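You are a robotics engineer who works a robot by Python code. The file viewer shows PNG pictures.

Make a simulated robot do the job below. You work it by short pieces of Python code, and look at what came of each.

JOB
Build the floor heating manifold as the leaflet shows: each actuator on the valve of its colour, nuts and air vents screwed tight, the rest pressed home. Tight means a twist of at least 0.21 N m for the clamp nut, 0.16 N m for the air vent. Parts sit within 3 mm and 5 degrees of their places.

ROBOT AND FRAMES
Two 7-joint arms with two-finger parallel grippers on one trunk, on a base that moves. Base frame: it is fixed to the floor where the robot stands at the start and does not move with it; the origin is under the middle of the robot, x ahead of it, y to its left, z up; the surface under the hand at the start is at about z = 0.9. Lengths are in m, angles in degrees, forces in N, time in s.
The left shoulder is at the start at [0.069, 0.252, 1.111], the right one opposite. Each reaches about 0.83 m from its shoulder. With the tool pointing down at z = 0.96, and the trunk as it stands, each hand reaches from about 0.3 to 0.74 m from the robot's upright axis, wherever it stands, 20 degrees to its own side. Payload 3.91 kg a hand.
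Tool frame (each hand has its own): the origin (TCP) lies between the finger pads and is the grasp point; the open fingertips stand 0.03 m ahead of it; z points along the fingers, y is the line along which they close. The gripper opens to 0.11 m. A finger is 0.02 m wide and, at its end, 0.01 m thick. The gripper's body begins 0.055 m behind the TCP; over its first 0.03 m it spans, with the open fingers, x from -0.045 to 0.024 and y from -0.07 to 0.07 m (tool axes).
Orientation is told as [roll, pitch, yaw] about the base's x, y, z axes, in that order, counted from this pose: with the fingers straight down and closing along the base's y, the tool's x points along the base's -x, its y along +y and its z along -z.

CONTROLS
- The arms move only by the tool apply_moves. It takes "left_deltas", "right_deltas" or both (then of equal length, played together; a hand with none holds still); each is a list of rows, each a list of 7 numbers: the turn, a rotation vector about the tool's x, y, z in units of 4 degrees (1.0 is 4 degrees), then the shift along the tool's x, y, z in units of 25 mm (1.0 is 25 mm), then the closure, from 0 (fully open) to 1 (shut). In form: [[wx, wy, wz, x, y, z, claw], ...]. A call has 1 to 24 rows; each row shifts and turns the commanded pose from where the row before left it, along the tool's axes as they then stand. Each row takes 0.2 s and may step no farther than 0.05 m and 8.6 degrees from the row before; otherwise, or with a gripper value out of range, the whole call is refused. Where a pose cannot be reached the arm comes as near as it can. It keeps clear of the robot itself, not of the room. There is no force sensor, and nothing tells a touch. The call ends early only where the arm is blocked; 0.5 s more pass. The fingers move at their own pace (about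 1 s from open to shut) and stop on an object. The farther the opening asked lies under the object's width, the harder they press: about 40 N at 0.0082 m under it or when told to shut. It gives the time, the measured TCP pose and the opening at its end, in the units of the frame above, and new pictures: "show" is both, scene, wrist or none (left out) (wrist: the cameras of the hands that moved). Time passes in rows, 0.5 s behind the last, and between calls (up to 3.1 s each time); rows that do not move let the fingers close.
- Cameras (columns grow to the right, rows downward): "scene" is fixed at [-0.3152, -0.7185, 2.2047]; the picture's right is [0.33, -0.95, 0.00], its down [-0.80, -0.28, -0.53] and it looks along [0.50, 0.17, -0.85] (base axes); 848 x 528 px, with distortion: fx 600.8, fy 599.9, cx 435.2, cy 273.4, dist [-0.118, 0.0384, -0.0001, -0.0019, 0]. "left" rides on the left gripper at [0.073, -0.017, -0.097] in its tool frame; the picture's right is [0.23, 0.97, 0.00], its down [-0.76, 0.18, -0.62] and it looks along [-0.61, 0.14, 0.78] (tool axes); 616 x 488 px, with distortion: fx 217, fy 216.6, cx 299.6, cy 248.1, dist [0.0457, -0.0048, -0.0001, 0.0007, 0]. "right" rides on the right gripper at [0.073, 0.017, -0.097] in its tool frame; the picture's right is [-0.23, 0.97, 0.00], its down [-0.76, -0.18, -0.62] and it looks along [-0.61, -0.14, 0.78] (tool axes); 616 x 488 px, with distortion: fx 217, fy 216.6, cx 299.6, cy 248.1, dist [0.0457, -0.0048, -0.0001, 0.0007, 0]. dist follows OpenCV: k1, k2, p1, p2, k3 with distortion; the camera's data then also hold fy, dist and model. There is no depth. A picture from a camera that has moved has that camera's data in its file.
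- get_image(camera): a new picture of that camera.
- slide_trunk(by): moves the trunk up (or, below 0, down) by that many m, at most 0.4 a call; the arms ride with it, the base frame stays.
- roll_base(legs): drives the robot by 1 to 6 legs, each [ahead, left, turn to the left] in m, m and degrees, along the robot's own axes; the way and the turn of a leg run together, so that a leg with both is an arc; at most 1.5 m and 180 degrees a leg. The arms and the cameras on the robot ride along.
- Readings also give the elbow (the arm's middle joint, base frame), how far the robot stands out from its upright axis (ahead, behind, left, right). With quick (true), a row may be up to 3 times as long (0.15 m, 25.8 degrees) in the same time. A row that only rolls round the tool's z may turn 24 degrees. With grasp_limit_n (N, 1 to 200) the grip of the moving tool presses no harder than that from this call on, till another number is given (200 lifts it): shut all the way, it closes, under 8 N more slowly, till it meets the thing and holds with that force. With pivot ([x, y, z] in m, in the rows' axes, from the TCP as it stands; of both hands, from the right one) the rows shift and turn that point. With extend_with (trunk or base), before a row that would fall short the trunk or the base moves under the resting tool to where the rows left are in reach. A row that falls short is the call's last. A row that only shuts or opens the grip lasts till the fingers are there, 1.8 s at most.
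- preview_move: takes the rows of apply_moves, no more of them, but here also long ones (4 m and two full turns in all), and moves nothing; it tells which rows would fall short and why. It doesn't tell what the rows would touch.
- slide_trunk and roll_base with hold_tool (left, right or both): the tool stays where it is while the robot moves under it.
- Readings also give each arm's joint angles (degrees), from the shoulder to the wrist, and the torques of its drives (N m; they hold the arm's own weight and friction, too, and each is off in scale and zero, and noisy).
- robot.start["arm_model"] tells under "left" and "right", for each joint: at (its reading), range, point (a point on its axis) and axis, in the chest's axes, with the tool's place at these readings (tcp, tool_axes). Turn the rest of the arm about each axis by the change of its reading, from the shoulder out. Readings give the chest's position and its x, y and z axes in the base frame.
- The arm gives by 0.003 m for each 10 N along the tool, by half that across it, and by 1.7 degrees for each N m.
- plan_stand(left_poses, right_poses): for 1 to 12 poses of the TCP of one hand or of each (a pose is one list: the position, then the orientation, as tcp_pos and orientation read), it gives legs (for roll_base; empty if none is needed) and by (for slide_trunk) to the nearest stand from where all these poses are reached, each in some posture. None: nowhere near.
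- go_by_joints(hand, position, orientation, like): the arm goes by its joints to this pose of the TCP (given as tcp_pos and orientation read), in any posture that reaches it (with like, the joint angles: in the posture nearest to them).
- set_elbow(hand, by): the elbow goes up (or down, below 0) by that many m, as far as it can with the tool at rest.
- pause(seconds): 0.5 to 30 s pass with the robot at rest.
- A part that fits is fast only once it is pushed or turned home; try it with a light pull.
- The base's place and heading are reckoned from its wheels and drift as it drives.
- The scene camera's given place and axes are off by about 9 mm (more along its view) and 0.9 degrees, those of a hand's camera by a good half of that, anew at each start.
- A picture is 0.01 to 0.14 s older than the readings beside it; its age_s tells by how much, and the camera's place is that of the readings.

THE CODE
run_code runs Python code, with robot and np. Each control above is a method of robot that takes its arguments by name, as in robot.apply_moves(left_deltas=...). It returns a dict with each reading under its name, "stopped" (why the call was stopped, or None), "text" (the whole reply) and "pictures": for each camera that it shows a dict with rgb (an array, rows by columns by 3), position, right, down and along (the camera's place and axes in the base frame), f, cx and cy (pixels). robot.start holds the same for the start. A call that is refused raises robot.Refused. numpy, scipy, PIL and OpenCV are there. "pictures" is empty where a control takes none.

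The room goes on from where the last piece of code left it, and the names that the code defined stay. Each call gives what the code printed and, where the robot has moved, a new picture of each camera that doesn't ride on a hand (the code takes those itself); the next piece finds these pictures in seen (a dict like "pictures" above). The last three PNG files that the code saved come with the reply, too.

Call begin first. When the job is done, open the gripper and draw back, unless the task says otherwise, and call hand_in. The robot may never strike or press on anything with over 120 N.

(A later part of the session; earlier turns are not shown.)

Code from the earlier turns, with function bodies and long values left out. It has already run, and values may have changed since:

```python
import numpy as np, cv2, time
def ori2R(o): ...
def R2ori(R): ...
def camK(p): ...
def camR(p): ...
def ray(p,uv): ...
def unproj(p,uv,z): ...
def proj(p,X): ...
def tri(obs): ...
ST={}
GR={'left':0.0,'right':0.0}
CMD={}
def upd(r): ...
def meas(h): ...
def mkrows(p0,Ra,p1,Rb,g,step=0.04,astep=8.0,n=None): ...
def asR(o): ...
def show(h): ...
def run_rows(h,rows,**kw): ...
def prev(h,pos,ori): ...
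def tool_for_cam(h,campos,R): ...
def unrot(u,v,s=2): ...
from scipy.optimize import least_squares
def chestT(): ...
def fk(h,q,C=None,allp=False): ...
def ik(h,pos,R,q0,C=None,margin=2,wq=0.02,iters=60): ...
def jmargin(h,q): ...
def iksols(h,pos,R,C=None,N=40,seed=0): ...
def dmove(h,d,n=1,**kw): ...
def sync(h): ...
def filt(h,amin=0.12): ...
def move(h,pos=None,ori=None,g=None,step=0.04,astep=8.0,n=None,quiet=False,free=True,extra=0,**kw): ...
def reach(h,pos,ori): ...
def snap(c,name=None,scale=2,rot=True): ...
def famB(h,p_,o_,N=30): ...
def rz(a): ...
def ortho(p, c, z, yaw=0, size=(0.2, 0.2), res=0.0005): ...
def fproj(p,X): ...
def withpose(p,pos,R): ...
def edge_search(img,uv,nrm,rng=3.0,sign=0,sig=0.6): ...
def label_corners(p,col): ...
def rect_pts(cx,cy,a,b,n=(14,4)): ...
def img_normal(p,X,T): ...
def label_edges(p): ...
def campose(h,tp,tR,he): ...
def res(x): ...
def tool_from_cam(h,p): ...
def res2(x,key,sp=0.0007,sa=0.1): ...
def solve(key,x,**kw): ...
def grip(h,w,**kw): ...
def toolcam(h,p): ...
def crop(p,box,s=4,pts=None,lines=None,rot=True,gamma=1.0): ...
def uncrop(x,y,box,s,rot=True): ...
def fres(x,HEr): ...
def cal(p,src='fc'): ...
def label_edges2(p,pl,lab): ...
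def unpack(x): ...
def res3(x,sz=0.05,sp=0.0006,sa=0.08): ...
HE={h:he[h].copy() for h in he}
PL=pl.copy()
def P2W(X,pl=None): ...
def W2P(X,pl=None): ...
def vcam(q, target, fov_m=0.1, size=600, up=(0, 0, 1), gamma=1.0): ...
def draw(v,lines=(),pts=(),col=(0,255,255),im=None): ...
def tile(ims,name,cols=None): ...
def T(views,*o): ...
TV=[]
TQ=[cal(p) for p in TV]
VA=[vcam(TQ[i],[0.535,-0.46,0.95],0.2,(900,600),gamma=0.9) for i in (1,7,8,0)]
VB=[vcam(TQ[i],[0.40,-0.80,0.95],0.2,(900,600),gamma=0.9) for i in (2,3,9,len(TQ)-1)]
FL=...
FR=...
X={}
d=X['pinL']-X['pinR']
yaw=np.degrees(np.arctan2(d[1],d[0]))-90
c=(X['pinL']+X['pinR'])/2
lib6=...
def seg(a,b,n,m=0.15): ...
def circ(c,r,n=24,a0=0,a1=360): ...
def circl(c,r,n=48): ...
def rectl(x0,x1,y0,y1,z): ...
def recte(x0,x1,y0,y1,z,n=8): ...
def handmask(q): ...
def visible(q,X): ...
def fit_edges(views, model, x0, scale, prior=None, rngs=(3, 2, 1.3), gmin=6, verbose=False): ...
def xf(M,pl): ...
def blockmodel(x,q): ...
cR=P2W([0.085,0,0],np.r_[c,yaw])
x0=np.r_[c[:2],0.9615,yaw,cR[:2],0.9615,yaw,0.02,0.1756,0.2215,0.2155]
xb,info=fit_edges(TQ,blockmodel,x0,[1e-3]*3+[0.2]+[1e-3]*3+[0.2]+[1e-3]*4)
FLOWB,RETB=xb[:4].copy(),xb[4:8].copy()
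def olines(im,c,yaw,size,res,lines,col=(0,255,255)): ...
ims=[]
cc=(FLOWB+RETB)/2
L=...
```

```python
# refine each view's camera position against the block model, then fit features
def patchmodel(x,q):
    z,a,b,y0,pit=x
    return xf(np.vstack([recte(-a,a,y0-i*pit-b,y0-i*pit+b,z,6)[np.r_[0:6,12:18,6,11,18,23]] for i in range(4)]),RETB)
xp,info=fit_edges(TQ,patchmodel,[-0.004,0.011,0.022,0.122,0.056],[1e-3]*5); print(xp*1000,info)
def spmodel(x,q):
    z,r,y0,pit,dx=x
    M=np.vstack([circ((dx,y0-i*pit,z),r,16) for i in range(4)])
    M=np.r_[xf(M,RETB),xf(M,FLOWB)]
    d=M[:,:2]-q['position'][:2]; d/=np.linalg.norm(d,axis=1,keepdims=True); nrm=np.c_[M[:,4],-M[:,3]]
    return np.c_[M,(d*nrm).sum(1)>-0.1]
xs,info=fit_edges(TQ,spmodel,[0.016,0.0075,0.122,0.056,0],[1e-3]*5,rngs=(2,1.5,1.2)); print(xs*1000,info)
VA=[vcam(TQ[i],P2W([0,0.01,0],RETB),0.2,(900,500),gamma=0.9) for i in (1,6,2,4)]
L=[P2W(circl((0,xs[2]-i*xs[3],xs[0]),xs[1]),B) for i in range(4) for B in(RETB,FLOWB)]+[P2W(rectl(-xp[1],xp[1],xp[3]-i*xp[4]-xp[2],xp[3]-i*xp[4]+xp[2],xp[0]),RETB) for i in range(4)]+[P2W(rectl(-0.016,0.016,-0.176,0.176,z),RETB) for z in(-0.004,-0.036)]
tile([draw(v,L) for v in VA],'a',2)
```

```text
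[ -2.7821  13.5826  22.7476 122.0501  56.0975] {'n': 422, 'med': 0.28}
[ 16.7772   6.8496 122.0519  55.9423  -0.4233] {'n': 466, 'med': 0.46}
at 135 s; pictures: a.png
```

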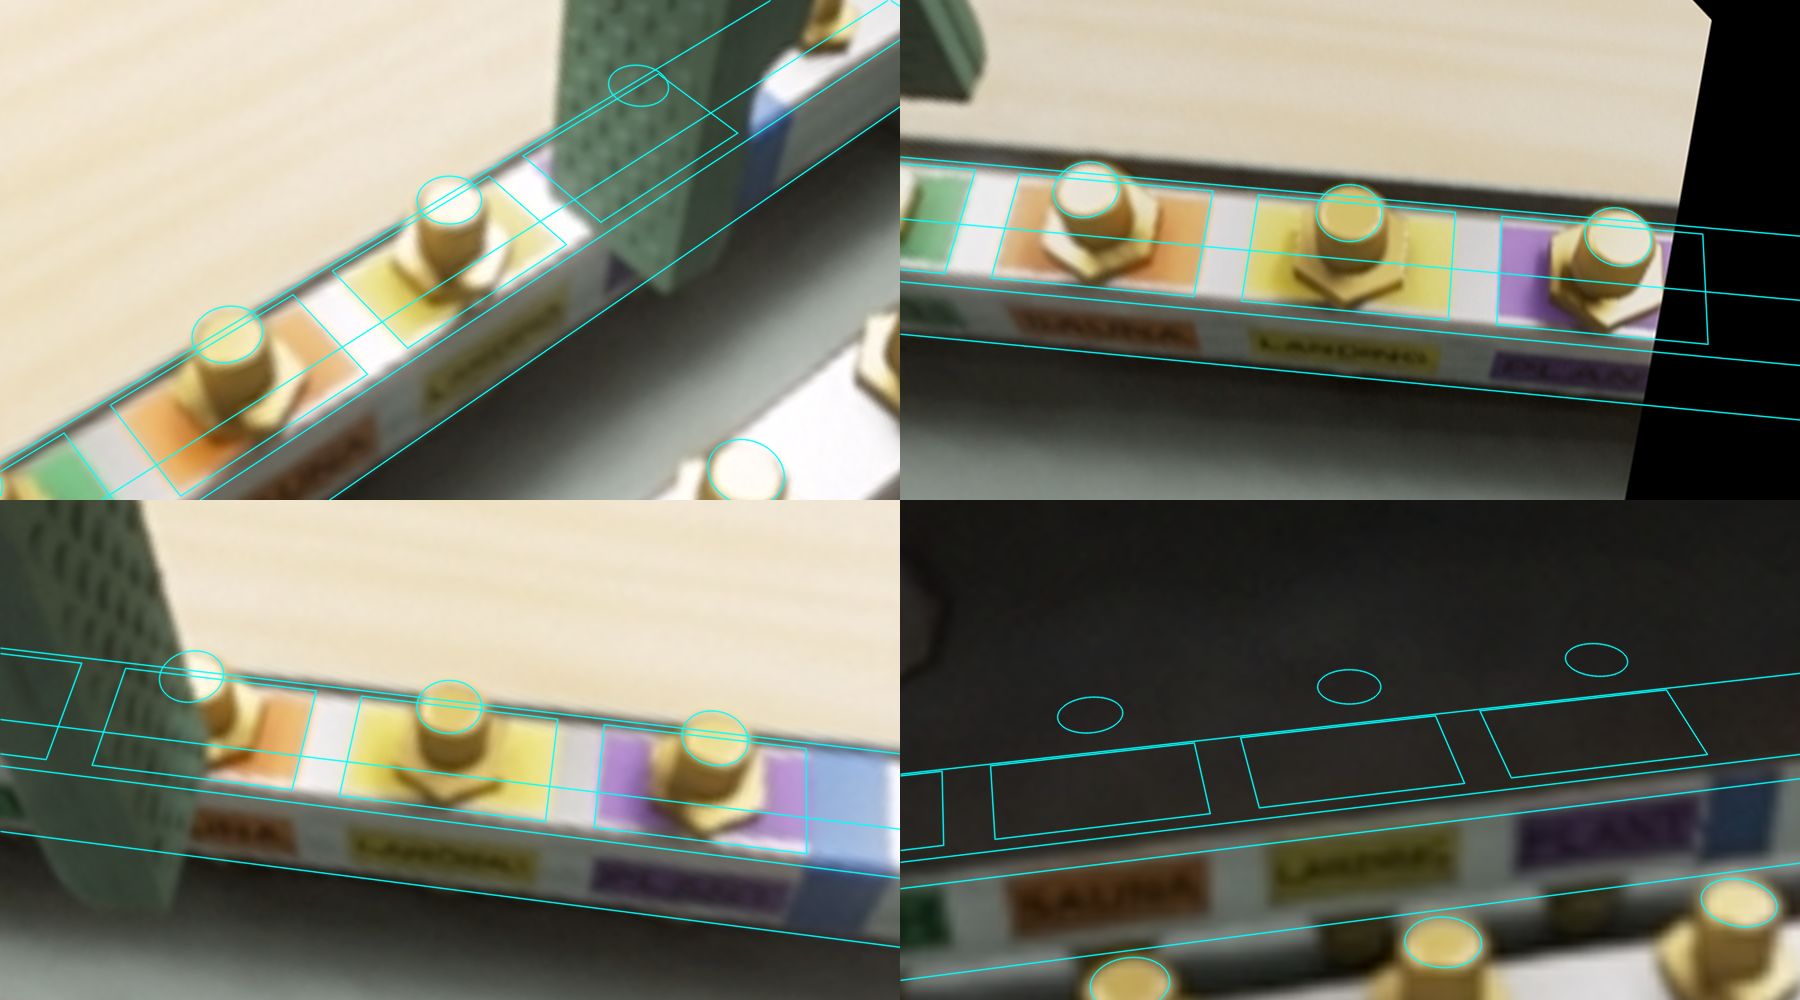

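```python
move('right',[0.47,-0.60,1.12],[0,0,69])
move('left',[0.38,0.42,1.2],[0,0,10])
r=upd(robot.slide_trunk(by=-0.09)); sync('left'); sync('right'); print(ST['chest position'],ST['right_tcp_pos'],ST['left_tcp_pos'])
yawg=RETB[3]+90
for z in (1.08,0.955):
    print(reach('right',[*RETB[:2],z],[0,0,yawg]))
    print(ik('right',np.array([*RETB[:2],z]),ori2R([0,0,yawg]),ST['right_joint angles']))
```

```text
right tgt [ 0.47 -0.6   1.12] [ 0.  0. 69.] err [-1.5 -1.1 -0.3] [ 0.1  0.1 -0.2] w 0.1099 q [ 121   72  -85   69   88 -106  -71]
left tgt [0.38 0.42 1.2 ] [ 0.  0. 10.] err [-1.   0.5  4.1] [-0.1 -0.4 -0.2] w 0.1099 q [ 134   75  -84  109  -73  116 -132]
[0.0524, -0.0006, 1.1153] [0.4684, -0.5992, 1.0314] [0.3789, 0.4213, 1.112]
(True, 'every row is in reach')
(array([ 136.9963,   44.4946,  -75.9342,   10.7304,   65.899 , -107.031 , -104.8074]), np.float64(0.0007672470900878492))
(True, 'every row is in reach')
(array([ 109.3219,   57.1071,  -53.0967,   38.929 ,   63.8916, -103.0149,  -91.9304]), np.float64(0.000172365672319648))
at 140 s; pictures: scene
```

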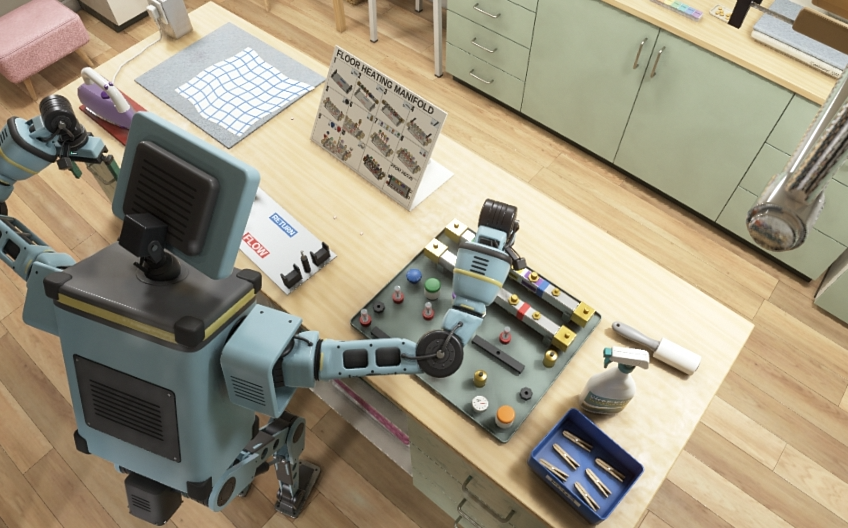

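```python
lib7=r'''
VY=[0.122,0.066,0.010,-0.046]; VENTY=-0.114
def farside(M,q,th=-0.1):
    d=M[:,:2]-q['position'][:2]; d=d/np.linalg.norm(d,axis=1,keepdims=True); nrm=np.c_[M[:,4],-M[:,3]]
    return np.c_[M,(d*nrm).sum(1)>th]
def one(M): return np.c_[M,np.ones(len(M))]
def bar_edges(B,q,kind,spig=(0,1,2,3),blocks=True):
    # B: pose with z at block top
    out=[]
    if blocks: out.append(one(xf(np.r_[recte(-0.0195,0.0195,0.1761,0.2218,0,6),recte(-0.0195,0.0195,-0.2159,-0.1761,0,6)],B)))
    for i in spig: out.append(farside(xf(circ((0,VY[i],0.0168),0.0069,16),B),q))
    if kind=='ret':
        for i in spig:
            for s in(-1,1): out.append(one(xf(seg((-0.011,VY[i]+s*0.0227,-0.003),(0.011,VY[i]+s*0.0227,-0.003),5),B)))
    for y in(-0.0686,-0.0865): out.append(one(xf(seg((-0.012,y,-0.003),(0.012,y,-0.003),5),B)))
    for s in(-1,1):
        M=xf(seg((s*0.0136,-0.17,-0.003),(s*0.0136,0.17,-0.003),40,0.01),B)
        out.append(one(M))
    return np.vstack(out)
def bar_lines(B):
    L=[rectl(-0.0195,0.0195,0.1761,0.2218,0),rectl(-0.0195,0.0195,-0.2159,-0.1761,0),rectl(-0.0136,0.0136,-0.176,0.176,-0.003)]+[circl((0,y,0.0168),0.0069) for y in VY]+[circl((0,y,0.014),0.005) for y in(0.2,-0.2)]+[circl((0,VENTY,0.013),0.004)]
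    return [P2W(l,B) for l in L]
def finger_lines(q):
    tp,tR=q['tp']; w=q['st'][q['cam']+'_gripper_width']/2
    return [tp+np.array([[0.0095,s*w,0.0295],[-0.0095,s*w,0.0295],[-0.0095,s*(w+0.01),0.0295],[0.0095,s*(w+0.01),0.0295],[0.0095,s*w,0.0295]])@tR.T for s in(-1,1)]
def look(h):
    return cal(snap(h))
def full(q,lines=(),s=2.5,rows=330,gamma=1.0):
    v=dict(q); im=q['rgb'][:rows]
    im=cv2.resize(im,None,fx=s,fy=s,interpolation=cv2.INTER_CUBIC)
    if gamma!=1: im=(255*(im/255.)**gamma).astype(np.uint8)
    for L in lines:
        L=np.array(L,float); L=np.vstack([np.linspace(L[i],L[i+1],6) for i in range(len(L)-1)]) if len(L)<10 else L
        if (((L-q['position'])@q['along'])<0.02).any(): continue
        cv2.polylines(im,[np.round(((fproj(q,L)+0.5)*s-0.5)*16).astype(np.int32)],False,(0,255,255),1,cv2.LINE_AA,4)
    return im[::-1,::-1] if q['cam']!='scene' else im
'''
open('lib7.py','w').write(lib7); exec(lib7)
GR['right']=1-0.06/0.11
move('right',[*RETB[:2],1.03],[0,0,yawg],extra=2)
move('right',[*RETB[:2],1.005],[0,0,yawg],extra=2)
q=look('right')
x,info=fit_edges([q],lambda x,q:bar_edges(x,q,'ret'),RETB,[1e-3]*3+[0.2],prior=[2e-3,2e-3,1e-3,0.3]); print(x-RETB,info,q['tp'][0])
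tile([full(q,bar_lines(RETB))],'a')
```

```text
right tgt [ 0.5387 -0.662   1.03  ] [ 0.   0.  68.9] err [ 3.4 -1.7 -2.8] [ 0.4  0.1 -0. ] w 0.0599 q [ 123   51  -55   26   56 -108  -99]
right tgt [ 0.5387 -0.662   1.005 ] [ 0.   0.  68.9] err [ 1.4 -0.1 -0.1] [-0.2 -0.2 -0. ] w 0.0599 q [ 117   55  -53   35   59 -108  -94]
[-0.     -0.0009  0.0015  0.0965] {'n': 86, 'med': 0.27} [ 0.5397 -0.6624  1.0042]
at 142 s; pictures: scene, a.png
```

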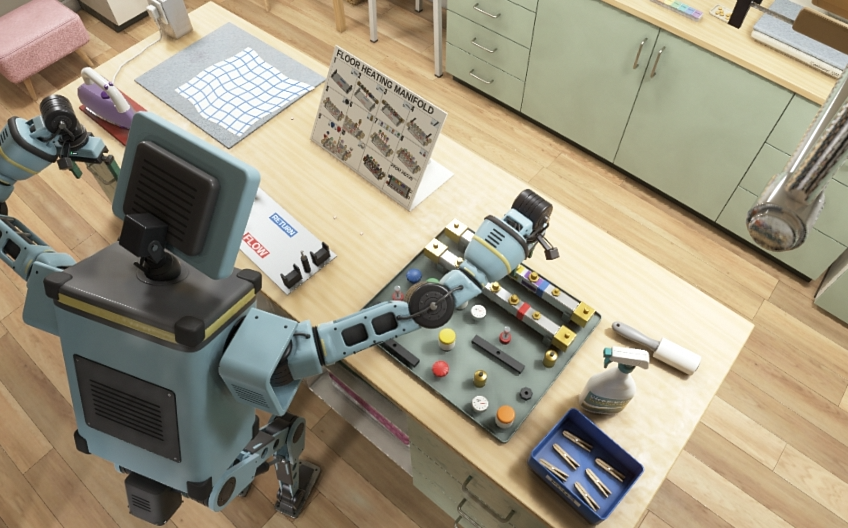

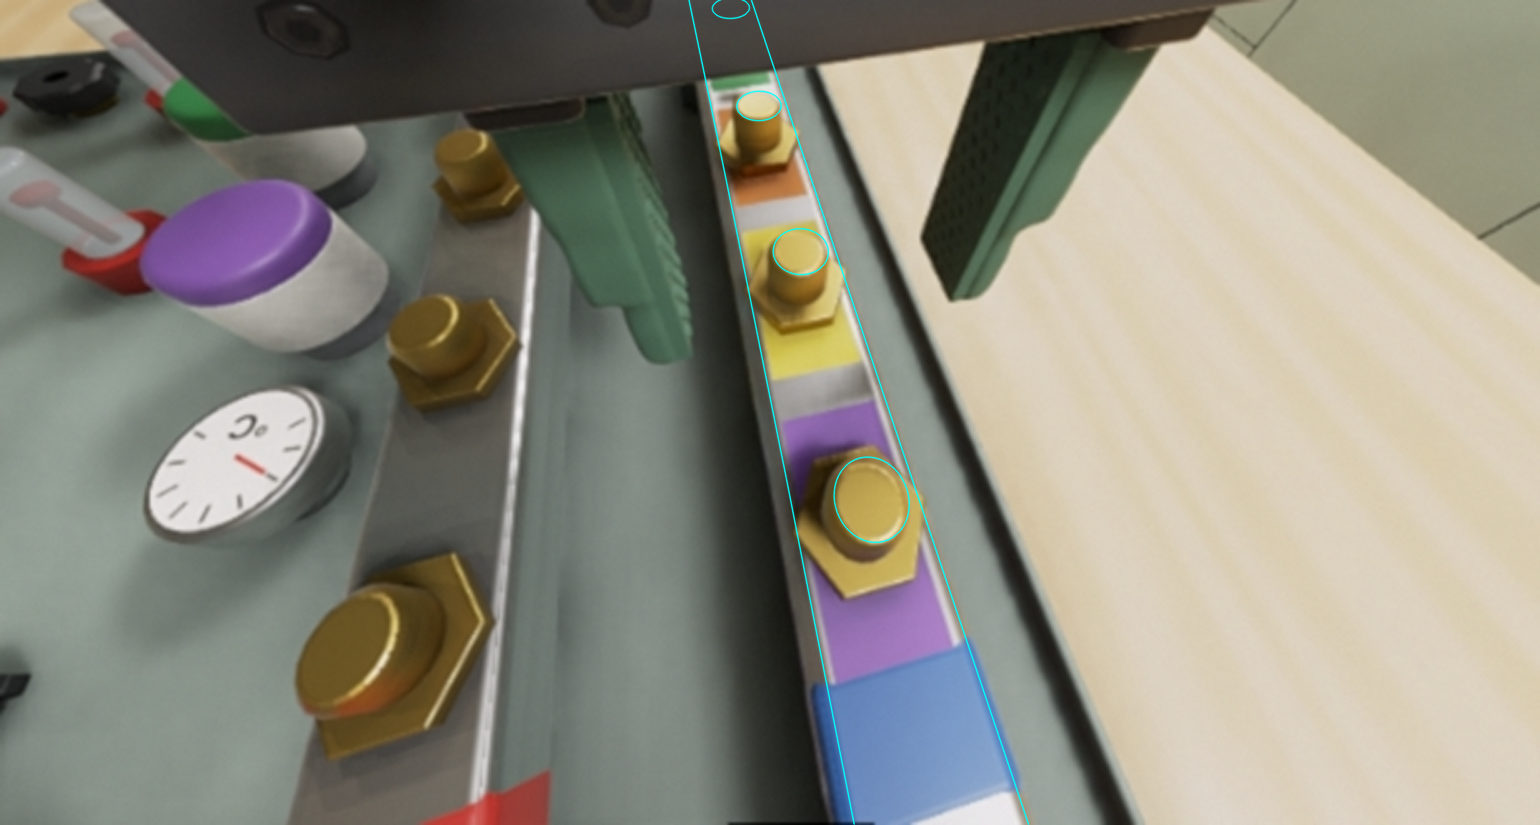

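```python
c0=RETB[:2]+np.array([-0.0005,-0.0003])
move('right',[*c0,0.950],step=0.02,extra=1)
print(grip('right',0.0)); print(ST['right_joint torques'])
q0=look('right')
move('right',[*c0,0.975],step=0.008,extra=1,free=False)
q1=look('right'); print(ST['right_joint torques'],ST['right_gripper_width'])
tile([full(q0,bar_lines(RETB),1.5),full(q1,bar_lines(RETB+[0,0,0.025,0]),1.5)],'a')
```

```text
right tgt [ 0.5382 -0.6623  0.95  ] [-0.1  0.  68.9] err [ 0.5 -0.8 -1.7] [-0.1 -0.1 -0. ] w 0.0599 q [ 107   57  -50   39   62 -103  -92]
0.0321
[16.07, 3.65, 4.73, 3.89, 0.18, 0.08, 0.02]
right tgt [ 0.5382 -0.6623  0.975 ] [-0.1  0.1 68.9] err [-0.8 -0.3  0.4] [-0.2  0.1  0.2] w 0.0321 q [ 111   57  -50   39   60 -106  -93]
[20.92, 3.07, 6.32, 5.16, 0.14, -0.07, -0.03] 0.0321
at 146 s; pictures: scene, a.png
```

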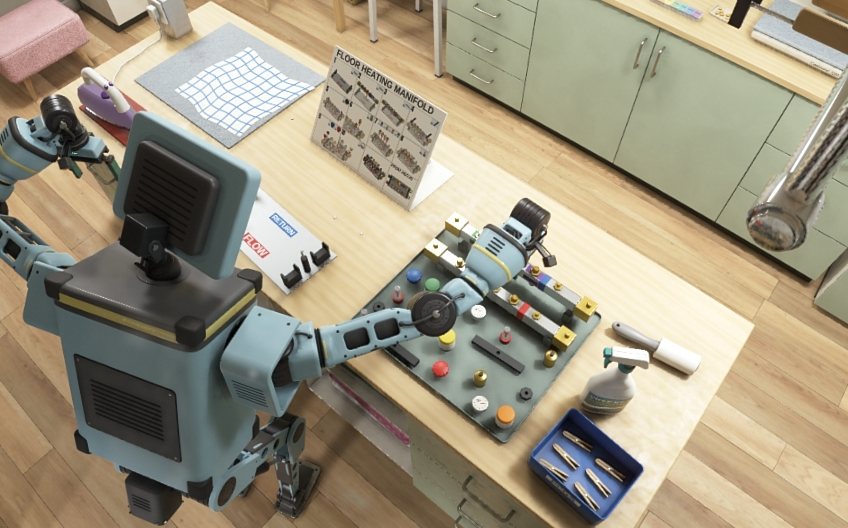

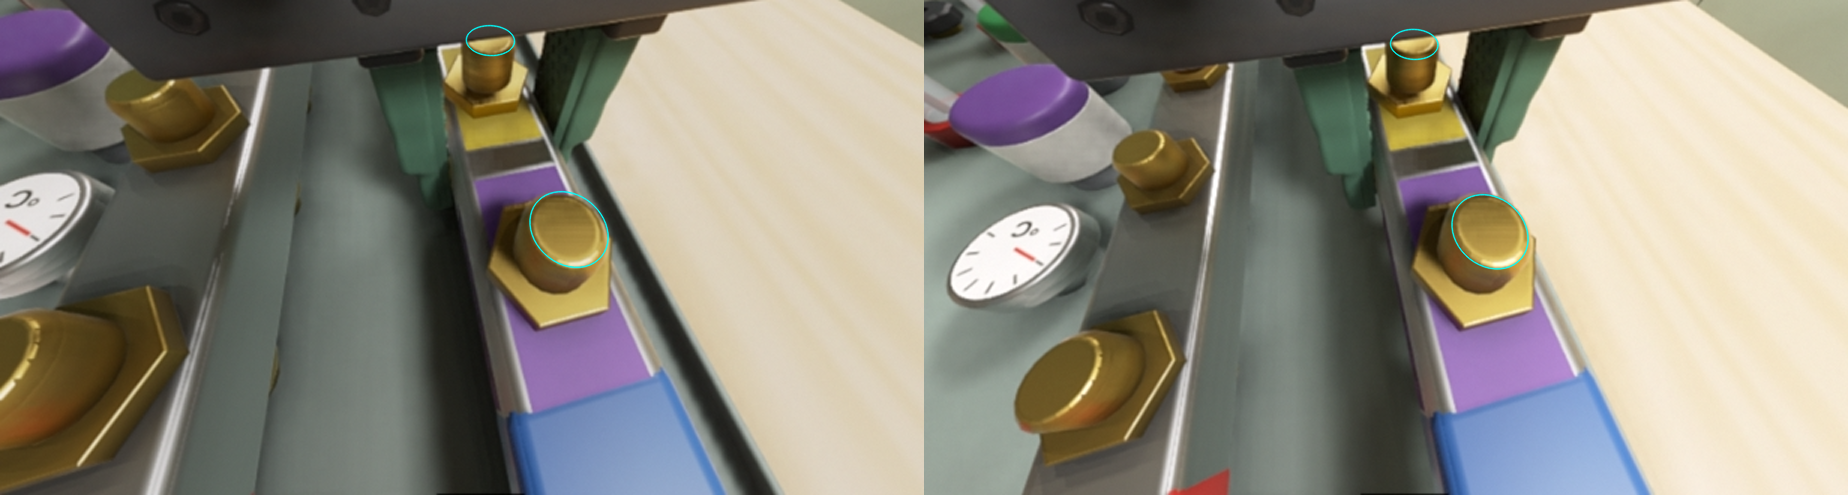

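```python
def inhand(q,kind,x0=None):
    # bar pose in the tool frame, via a virtual camera with the tool pointing down at the origin, bar along +y
    t=withpose(q,*campose('right',np.zeros(3),ori2R([0,0,90]),HE['right']))
    x0=np.array([0,0,0.0115,0,0.]) if x0 is None else x0
    def model(x,q):
        M=bar_edges(np.array([x[0],x[1],x[2],x[3]]),q,kind,spig=(2,3),blocks=False)
        M[:,2]+=M[:,1]*np.radians(x[4]); return M
    return fit_edges([t],model,x0,[1e-3]*3+[0.2,0.2],prior=[2e-3,3e-3,2e-3,1,1],rngs=(5,3,2))
print(inhand(q0,'ret'),inhand(q1,'ret'))
move('right',[*c0,1.03],step=0.015)
move('right',[0.49,-0.55,1.07],step=0.02)
move('right',[0.47,-0.28,1.07],[0,0,66],step=0.025)
tgt=P2W([0.048,0,0]); yawp=PL[3]+90
print(reach('right',[*tgt[:2],1.06],[0,0,yawp]))
move('right',[*tgt[:2],1.06],[0,0,yawp],step=0.025,extra=2)
q=look('right'); print(inhand(q,'ret'))
def plate_lines(pl=None):
    L=[rectl(s*0.048-0.013,s*0.048+0.013,-0.05,0.05,0) for s in(-1,1)]
    for sy in(-1,1):
        L+= [circl((0,sy*0.165,0.0875),0.004),circl((0,sy*0.165,0.058),0.009)]
        for sx in(-1,1):
            for y in(0.155,0.175):
                L.append(np.array([[sx*0.048+a,sy*y,z] for a,z in[(-0.0225,0),(-0.0225,0.05),(-0.0195,0.05),(-0.0165,0.046),(-0.0165,0.03),(0.0165,0.03),(0.0165,0.046),(0.0195,0.05),(0.0225,0.05),(0.0225,0),(-0.0225,0)]]))
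    return [P2W(l,pl) for l in L]
tile([full(q,plate_lines())],'a')
```

```text
(array([ 0.0012,  0.0001,  0.0124, -0.0919,  0.1456]), {'n': 41, 'med': 0.42}) (array([ 0.0014,  0.0001,  0.0126, -0.2747,  0.1253]), {'n': 40, 'med': 0.42})
right tgt [ 0.5382 -0.6623  1.03  ] [-0.1  0.1 68.9] err [-0.5  0.7 -1.4] [-0.2  0.2  0.1] w 0.0321 q [ 120   54  -52   33   56 -110  -96]
right tgt [ 0.49 -0.55  1.07] [-0.1  0.1 68.9] err [-2.1  2.8 -0.8] [-0.1  0.1  0.2] w 0.0321 q [ 124   70  -68   78   86 -116  -61]
right tgt [ 0.47 -0.28  1.07] [ 0.  0. 66.] err [-0.7  1.1  1. ] [0.4 0.  0.2] w 0.0321 q [ 135   54  -82  107  105 -106  -10]
(True, 'every row is in reach')
right tgt [ 0.5056 -0.011   1.06  ] [ 0.   0.  64.7] err [-0.3  0.3 -0.4] [-0.1  0.2  0.1] w 0.0321 q [ 134   12  -85   83  104 -100    8]
(array([-0.0012,  0.0003,  0.0126, -0.0796, -1.3628]), {'n': 37, 'med': 0.43})
at 155 s; pictures: scene, a.png
```

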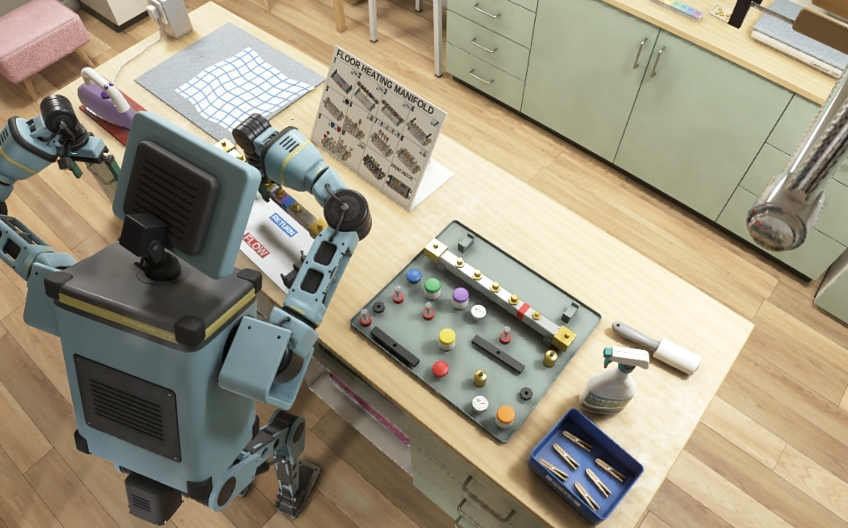

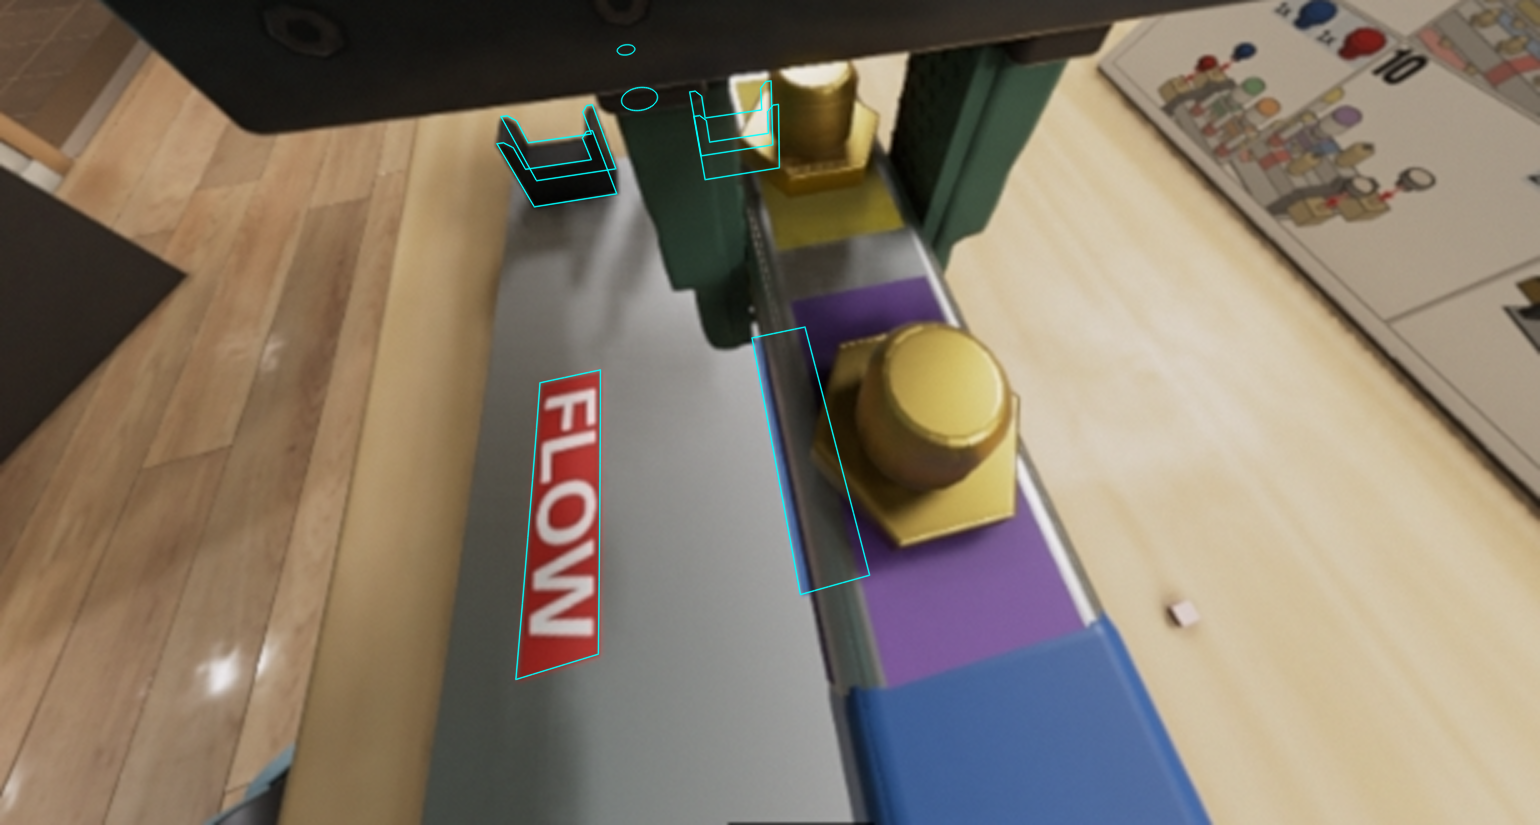

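```python
move('right',[*tgt[:2],0.995],step=0.02,extra=1)
po=P2W([-0.06,0.20,0.16]); oo=[0,-12,PL[3]]
print(po,reach('left',po,oo))
move('left',po+[-0.03,0.05,0.03],oo)
move('left',po,oo,extra=2)
ql=look('left'); qr=look('right')
BH=np.r_[P2W([0.048,0,0])[:2],0.995+0.0125,PL[3]]
tile([full(ql,plate_lines()+bar_lines(BH))],'a')
```

```text
right tgt [ 0.5056 -0.011   0.995 ] [ 0.   0.  64.7] err [-0.2  2.2  1. ] [-0.2  0.2  0.1] w 0.0321 q [130  13 -89  87 100 -94  10]
[0.4935 0.216  1.0643] (True, 'every row is in reach')
left tgt [0.4635 0.266  1.0943] [  0.  -12.  -25.3] err [ 0.7  1.7 -3.2] [-0.1  0.3 -0.1] w 0.1099 q [ 147   58  -92  114  -74   93 -149]
left tgt [0.4935 0.216  1.0643] [  0.  -12.  -25.3] err [-0.1  0.3  0.6] [-0.1  0.3 -0.1] w 0.1099 q [ 144   50  -95  111  -77   88 -144]
at 159 s; pictures: scene, a.png
```

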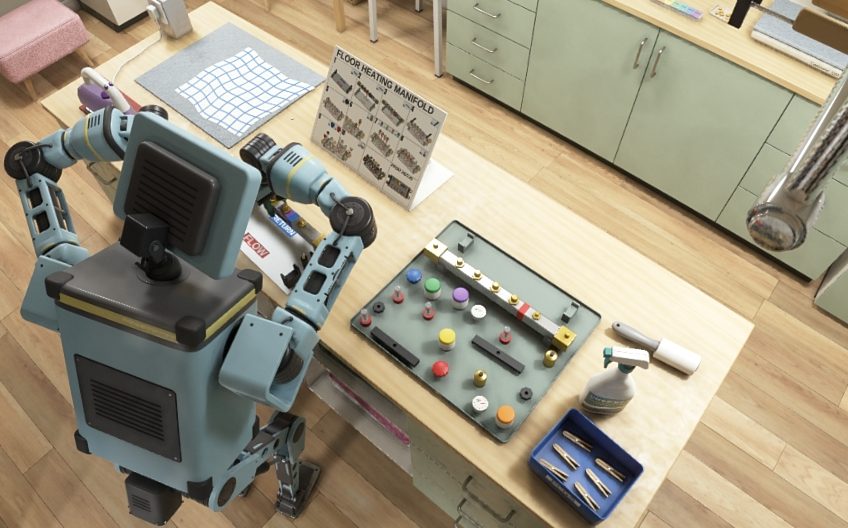

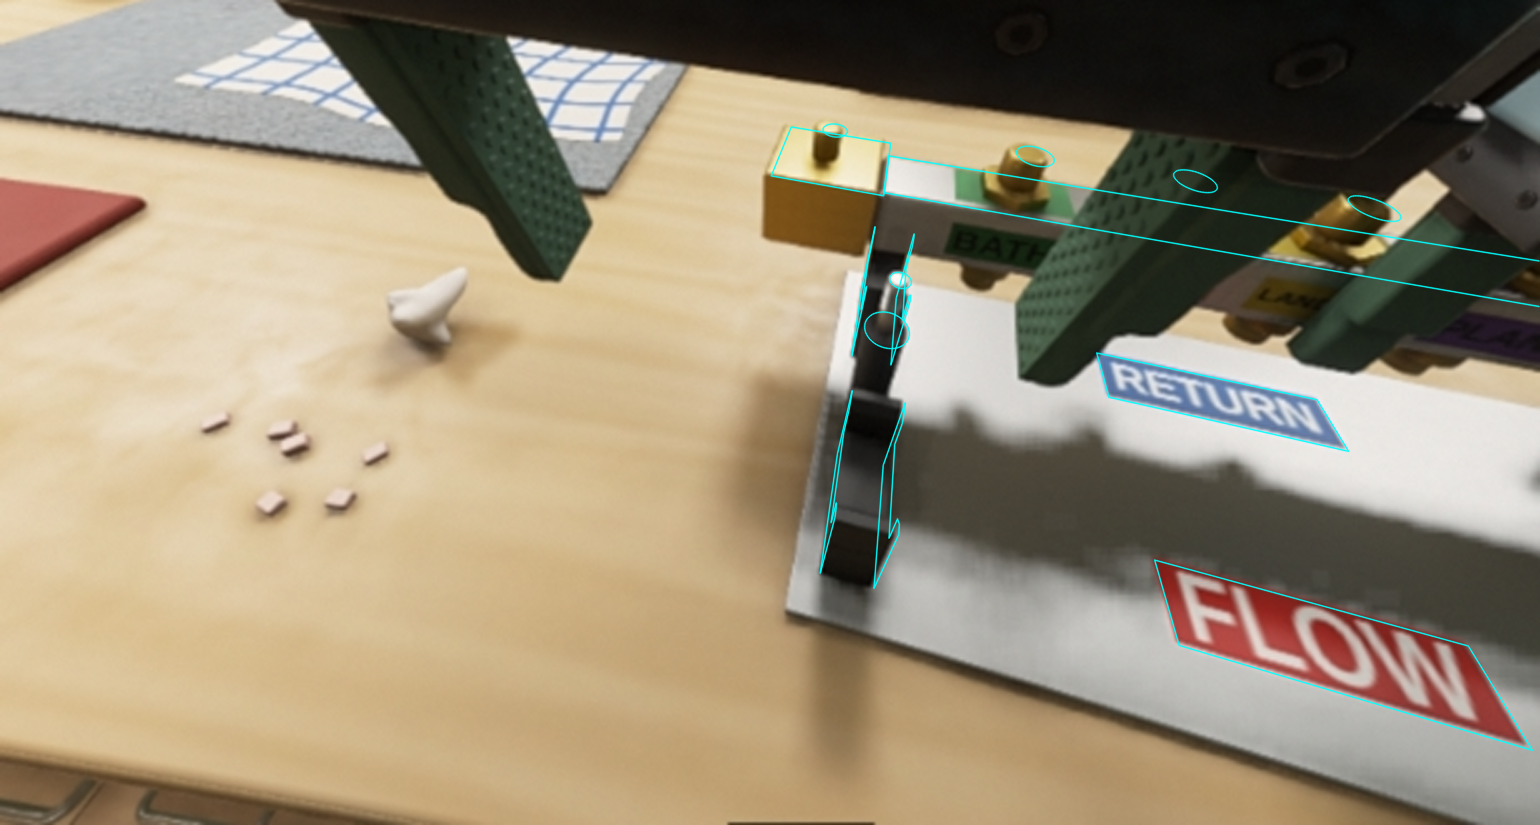

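```python
def plate_edges(pl,q,labels=(-1,1),studs=(-1,1),crad=((-1,-1),(-1,1),(1,-1),(1,1))):
    out=[]
    for s in labels: out.append(recte(s*0.048-0.013,s*0.048+0.013,-0.0499,0.0499,0,10))
    cp=W2P(q['position'],pl)
    for sy in studs:
        d=np.array([0,sy*0.165])-cp[:2]; d/=np.linalg.norm(d); nn=np.array([-d[1],d[0]])
        for s in(-1,1):
            b=np.array([0,sy*0.165])+s*nn*0.009; out.append(seg((*b,0.005),(*b,0.055),8))
    for sx,sy in crad:
        for y in(0.155,0.175):
            for a in(-0.0225,0.0225): out.append(seg((sx*0.048+a,sy*y,0.0),(sx*0.048+a,sy*y,0.03),3))
        out.append(seg((sx*0.048-0.0225,sy*0.155,0),(sx*0.048+0.0225,sy*0.155,0),6))
    return xf(np.vstack(out),pl)
def relocate(q,edges,prior=(1.2e-3,1.2e-3,0.8e-3,0.12),rngs=(2.5,1.5,1.2)):
    # shift the camera so that the static model fits; edges(pl,q)
    x,info=fit_edges([q],edges,PL,[1e-3]*3+[0.2],prior=prior,rngs=rngs)
    R=rz(PL[3]-x[3]); f=lambda P:R@(P-x[:3])+PL[:3]
    q2=withpose(q,f(q['position']),R@camR(q)); q2['tp']=(f(q['tp'][0]),R@q['tp'][1]); q2['shift']=(q2['tp'][0]-q['tp'][0])*1000; q2['info']=info
    return q2
def leftbar(ql,kind,B0,lab=(-1,1)):
    q2=relocate(ql,lambda pl,q:plate_edges(pl,q,labels=lab,studs=(1,),crad=()))
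    def model(x,q):
        M=np.r_[recte(-0.0195,0.0195,0.1761,0.2218,0,8),seg((-0.0195,0.2218,0),(-0.0195,0.2218,-0.038),8),seg((-0.0195,0.1761,0),(-0.0195,0.1761,-0.038),8),seg((-0.0195,0.1761,-0.038),(-0.0195,0.2218,-0.038),8)]
        B=np.r_[x,PL[3]]
        return np.r_[one(xf(M,B)),bar_edges(B,q,kind,spig=(0,),blocks=False)[:(26 if kind=='ret' else 16)]]
    x,info=fit_edges([q2],model,B0[:3],[1e-3]*3,prior=[3e-3]*3,rngs=(3,2,1.3))
    return q2,np.r_[x,PL[3]],info
def report(kind,z,sx,lab=(-1,1),labr=(-1,)):
    ql=look('left'); qr=look('right')
    BH=np.r_[P2W([sx*0.048,0,0])[:2],z+0.0125,PL[3]]
    q2,B,info=leftbar(ql,kind,BH,lab)
    r2=relocate(qr,lambda pl,q:plate_edges(pl,q,labels=labr,studs=(),crad=()))
    print('left: bar',(W2P(B[:3])*1000).round(1),info,q2['shift'].round(1),'| right tcp',(W2P(r2['tp'][0])*1000).round(1),'read',(W2P(qr['tp'][0])*1000).round(1),'cmd',(W2P(CMD['right'][0])*1000).round(1),(R2ori(qr['tp'][1])-[0,0,PL[3]+90]).round(2))
    return q2,B,r2
def nudge(h,dP,**kw):
    move(h,CMD[h][0]+rz(PL[3])@np.array(dP)/1000,quiet=True,free=False,extra=1,**kw)
q2,B,r2=report('ret',0.995,1)
for d in ([0,-1,0],[0,-1,0],[0,0,-5]):
    nudge('right',d); q2,B,r2=report('ret',CMD['right'][0][2],1)
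v=vcam(q2,P2W([0.048,0.175,0.06]),0.14,(900,800),gamma=0.7)
tile([v['rgb'],draw(v,plate_lines()+bar_lines(B))],'a')
```

```text
left: bar [ 49.7   1.9 102.3] {'n': 65, 'med': 0.28} [-1.2 -0.2  0.1] | right tcp [47.9  1.6 92.3] read [47.9  0.9 91.4] cmd [47.9  0.2 90.8] [0.13 0.27 0.13]
left: bar [ 49.8   0.4 102.5] {'n': 67, 'med': 0.25} [-1.4 -0.1  0.1] | right tcp [47.9  0.2 92.3] read [47.8 -0.4 91.3] cmd [47.9 -0.8 90.8] [0.17 0.31 0.12]
left: bar [ 50.1  -1.5 101.8] {'n': 66, 'med': 0.29} [-1.3 -0.2  0.1] | right tcp [48.2 -1.7 91.9] read [48.7 -1.5 90.9] cmd [47.9 -1.8 90.8] [0.13 0.3  0.11]
left: bar [50.6 -1.8 96.4] {'n': 69, 'med': 0.25} [-1.2 -0.1  0.1] | right tcp [48.5 -1.9 86.6] read [47.8 -2.1 86.4] cmd [47.9 -1.8 85.8] [0.16 0.28 0.12]
at 161 s; pictures: scene, a.png
```

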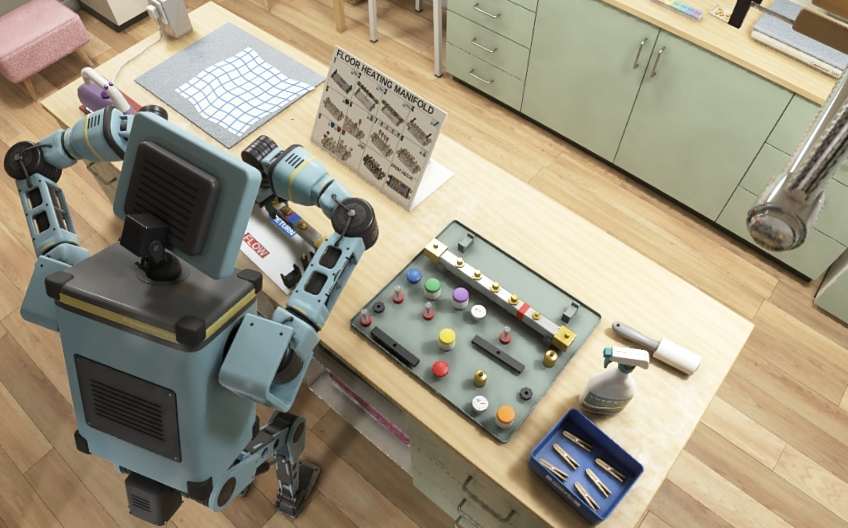

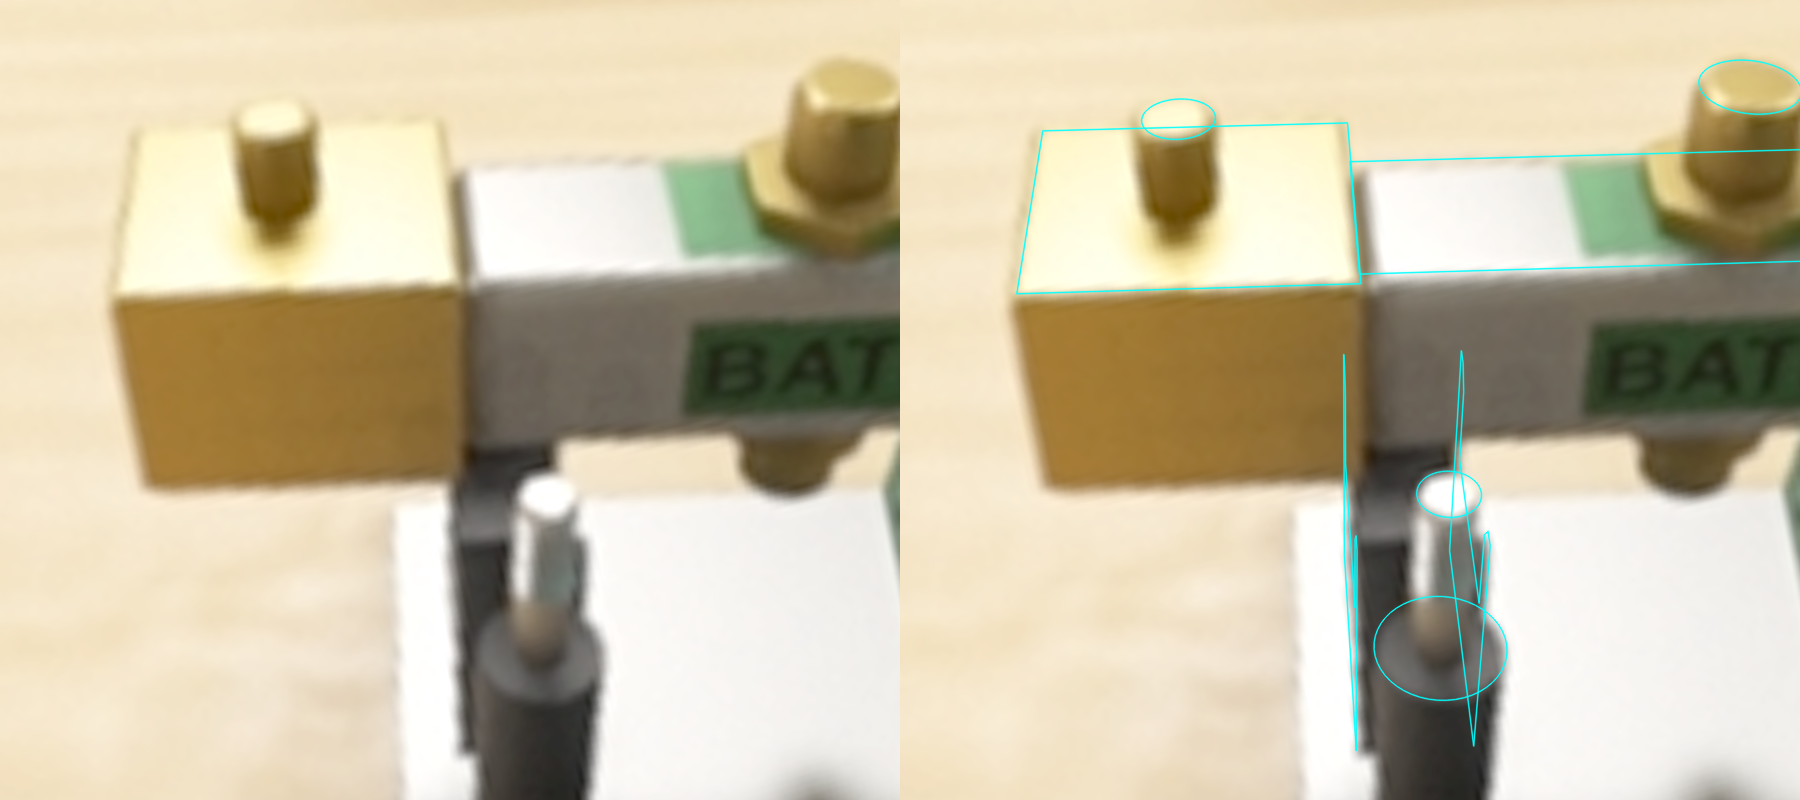

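```python
def tq(h='right'): return np.array(ST[h+'_joint torques'])
def wrench(h,t0):
    T,pts,axs=fk(h,ST[h+'_joint angles'],None,True)
    J=np.r_[np.cross(axs,T[:3,3]-pts).T,axs.T]
    w=np.array([0.6,0.6,0.4,0.4,0.1,0.1,0.05])
    A=np.vstack([J.T/w[:,None],np.diag([1/50,1/50,1/50,1/0.5,1/0.5,1/0.5])])
    return np.linalg.lstsq(A,np.r_[(tq(h)-t0)/w,np.zeros(6)],rcond=None)[0].round(2)
nudge('right',[-0.5,1.7,0]); q2,B,r2=report('ret',CMD['right'][0][2],1)
nudge('right',[0,0,-5]); q2,B,r2=report('ret',CMD['right'][0][2],1); t0=tq()
ey=(W2P(B[:3])[1]+W2P(r2['tp'][0])[1])/2*1000
nudge('right',[0,-ey*0.7,-3]); q2,B,r2=report('ret',CMD['right'][0][2],1); print(wrench('right',t0))
v=vcam(q2,P2W([0.048,0.175,0.06]),0.14,(900,800),gamma=0.7)
tile([v['rgb']],'a')
```

```text
left: bar [49.6 -0.2 96.7] {'n': 69, 'med': 0.27} [-1.3 -0.1  0.2] | right tcp [47.8 -0.4 86.6] read [48.  -0.5 86. ] cmd [47.4 -0.1 85.8] [0.12 0.27 0.15]
left: bar [49.4 -0.8 92.1] {'n': 66, 'med': 0.28} [-1.3 -0.1  0.1] | right tcp [47.4 -1.  82.1] read [47.6 -0.9 80.7] cmd [47.4 -0.1 80.8] [0.13 0.22 0.12]
left: bar [49.4  0.  89.5] {'n': 66, 'med': 0.29} [-1.1 -0.2  0.1] | right tcp [47.7 -0.1 79.4] read [47.8 -0.3 78.9] cmd [47.4  0.6 77.8] [0.18 0.29 0.14]
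[ 1.06  1.98  1.23 -0.42  0.3   0.09]
at 163 s; pictures: scene, a.png
```

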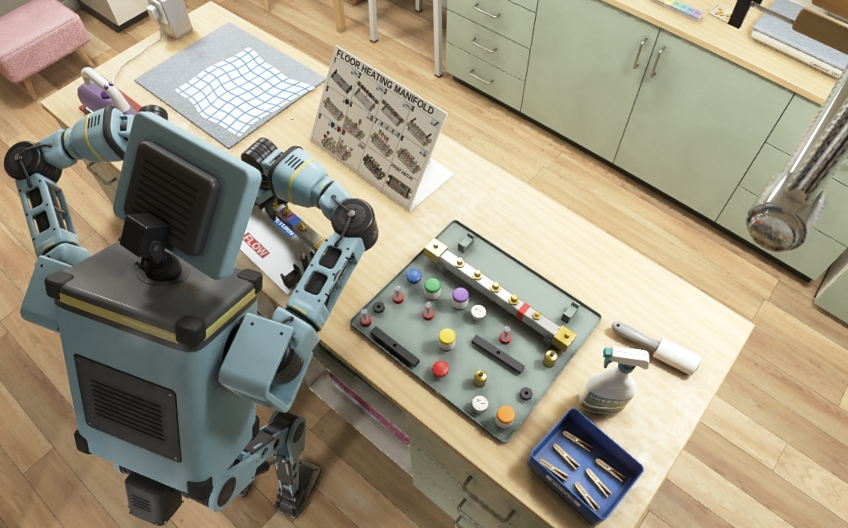

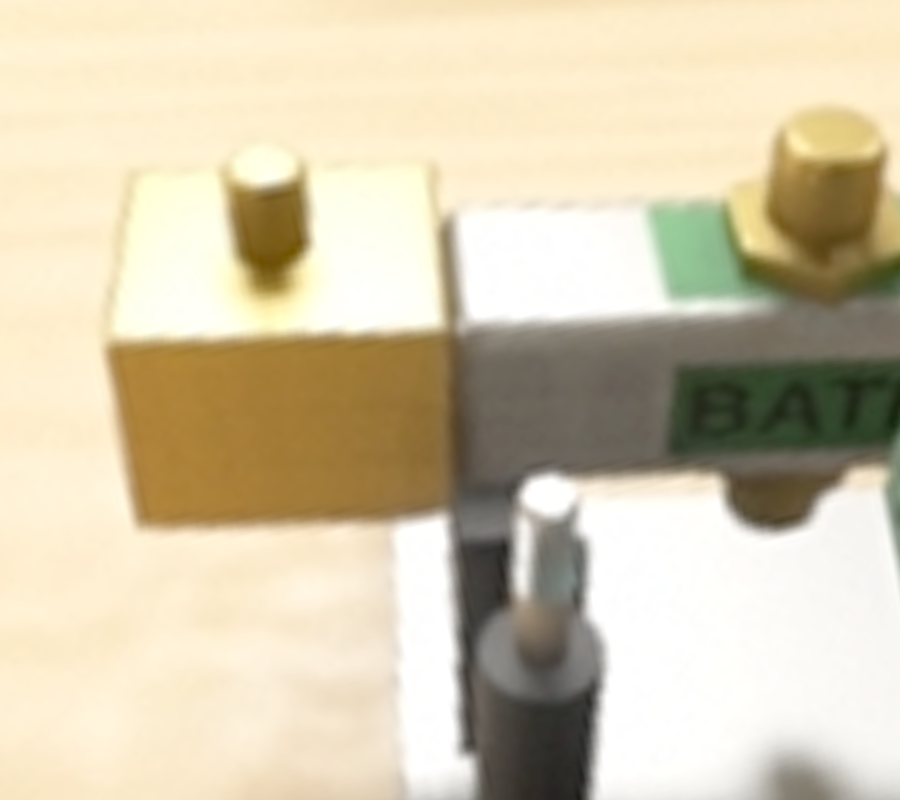

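```python
for i in range(7):
    nudge('right',[0,0,-4]); q2,B,r2=report('ret',CMD['right'][0][2],1); F=wrench('right',t0); print(F)
    lag=(r2['tp'][0][2]-CMD['right'][0][2])*1000
    if lag>4: print('lag',lag); break
v=vcam(q2,P2W([0.048,0.175,0.06]),0.14,(900,800),gamma=0.7)
tile([draw(v,plate_lines()+bar_lines(B))],'a')
```

```text
left: bar [49.1  0.  85.1] {'n': 65, 'med': 0.23} [-1.2 -0.2  0.1] | right tcp [46.8 -0.  75.7] read [47.5  0.1 75. ] cmd [47.4  0.6 73.8] [0.15 0.32 0.11]
[ 0.36  1.41  0.91 -0.36  0.12  0.02]
left: bar [49.   0.2 81.8] {'n': 66, 'med': 0.26} [-1.1 -0.1  0.2] | right tcp [47.1 -0.  71.8] read [47.1  0.2 70.6] cmd [47.4  0.6 69.8] [0.18 0.28 0.09]
[-0.09  0.11  1.13 -0.1   0.01 -0.02]
left: bar [49.2 -0.5 78.8] {'n': 67, 'med': 0.3} [-1.2 -0.1  0.1] | right tcp [47.2 -0.7 68.3] read [46.9 -0.6 67.1] cmd [47.4  0.6 65.8] [ 0.2   0.11 -0.06]
[-0.6   0.77  0.36 -0.28  0.16  0.12]
left: bar [50.  -0.5 73.6] {'n': 66, 'med': 0.3} [-1.1 -0.2  0.1] | right tcp [47.9 -0.8 63.4] read [48.2 -0.3 63. ] cmd [47.4  0.6 61.8] [0.18 0.17 0.01]
[ 0.33  2.32  2.61 -0.56  0.24  0.09]
left: bar [50.5 -0.6 69.8] {'n': 67, 'med': 0.26} [-1.1 -0.3 -0. ] | right tcp [47.5 -0.6 60.1] read [46.9 -0.4 58.7] cmd [47.4  0.6 57.8] [ 0.1   0.21 -0.07]
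[-1.46  2.85  0.36 -0.48  0.09  0.08]
left: bar [50.2 -1.1 65.3] {'n': 69, 'med': 0.3} [-1.  -0.2  0.1] | right tcp [47.5 -1.4 55.2] read [47.9 -0.6 54.1] cmd [47.4  0.6 53.8] [ 0.16  0.15 -0.13]
[-1.6   1.38  0.64 -0.2   0.1   0.16]
left: bar [50.4 -0.2 62.7] {'n': 68, 'med': 0.28} [-1.  -0.1  0.2] | right tcp [47.6 -0.4 52.4] read [47.  -0.3 51.6] cmd [47.4  0.6 49.8] [ 0.1   0.08 -0.05]
[-0.81  2.38 -0.81 -0.47  0.28  0.2 ]
at 167 s; pictures: scene, a.png
```

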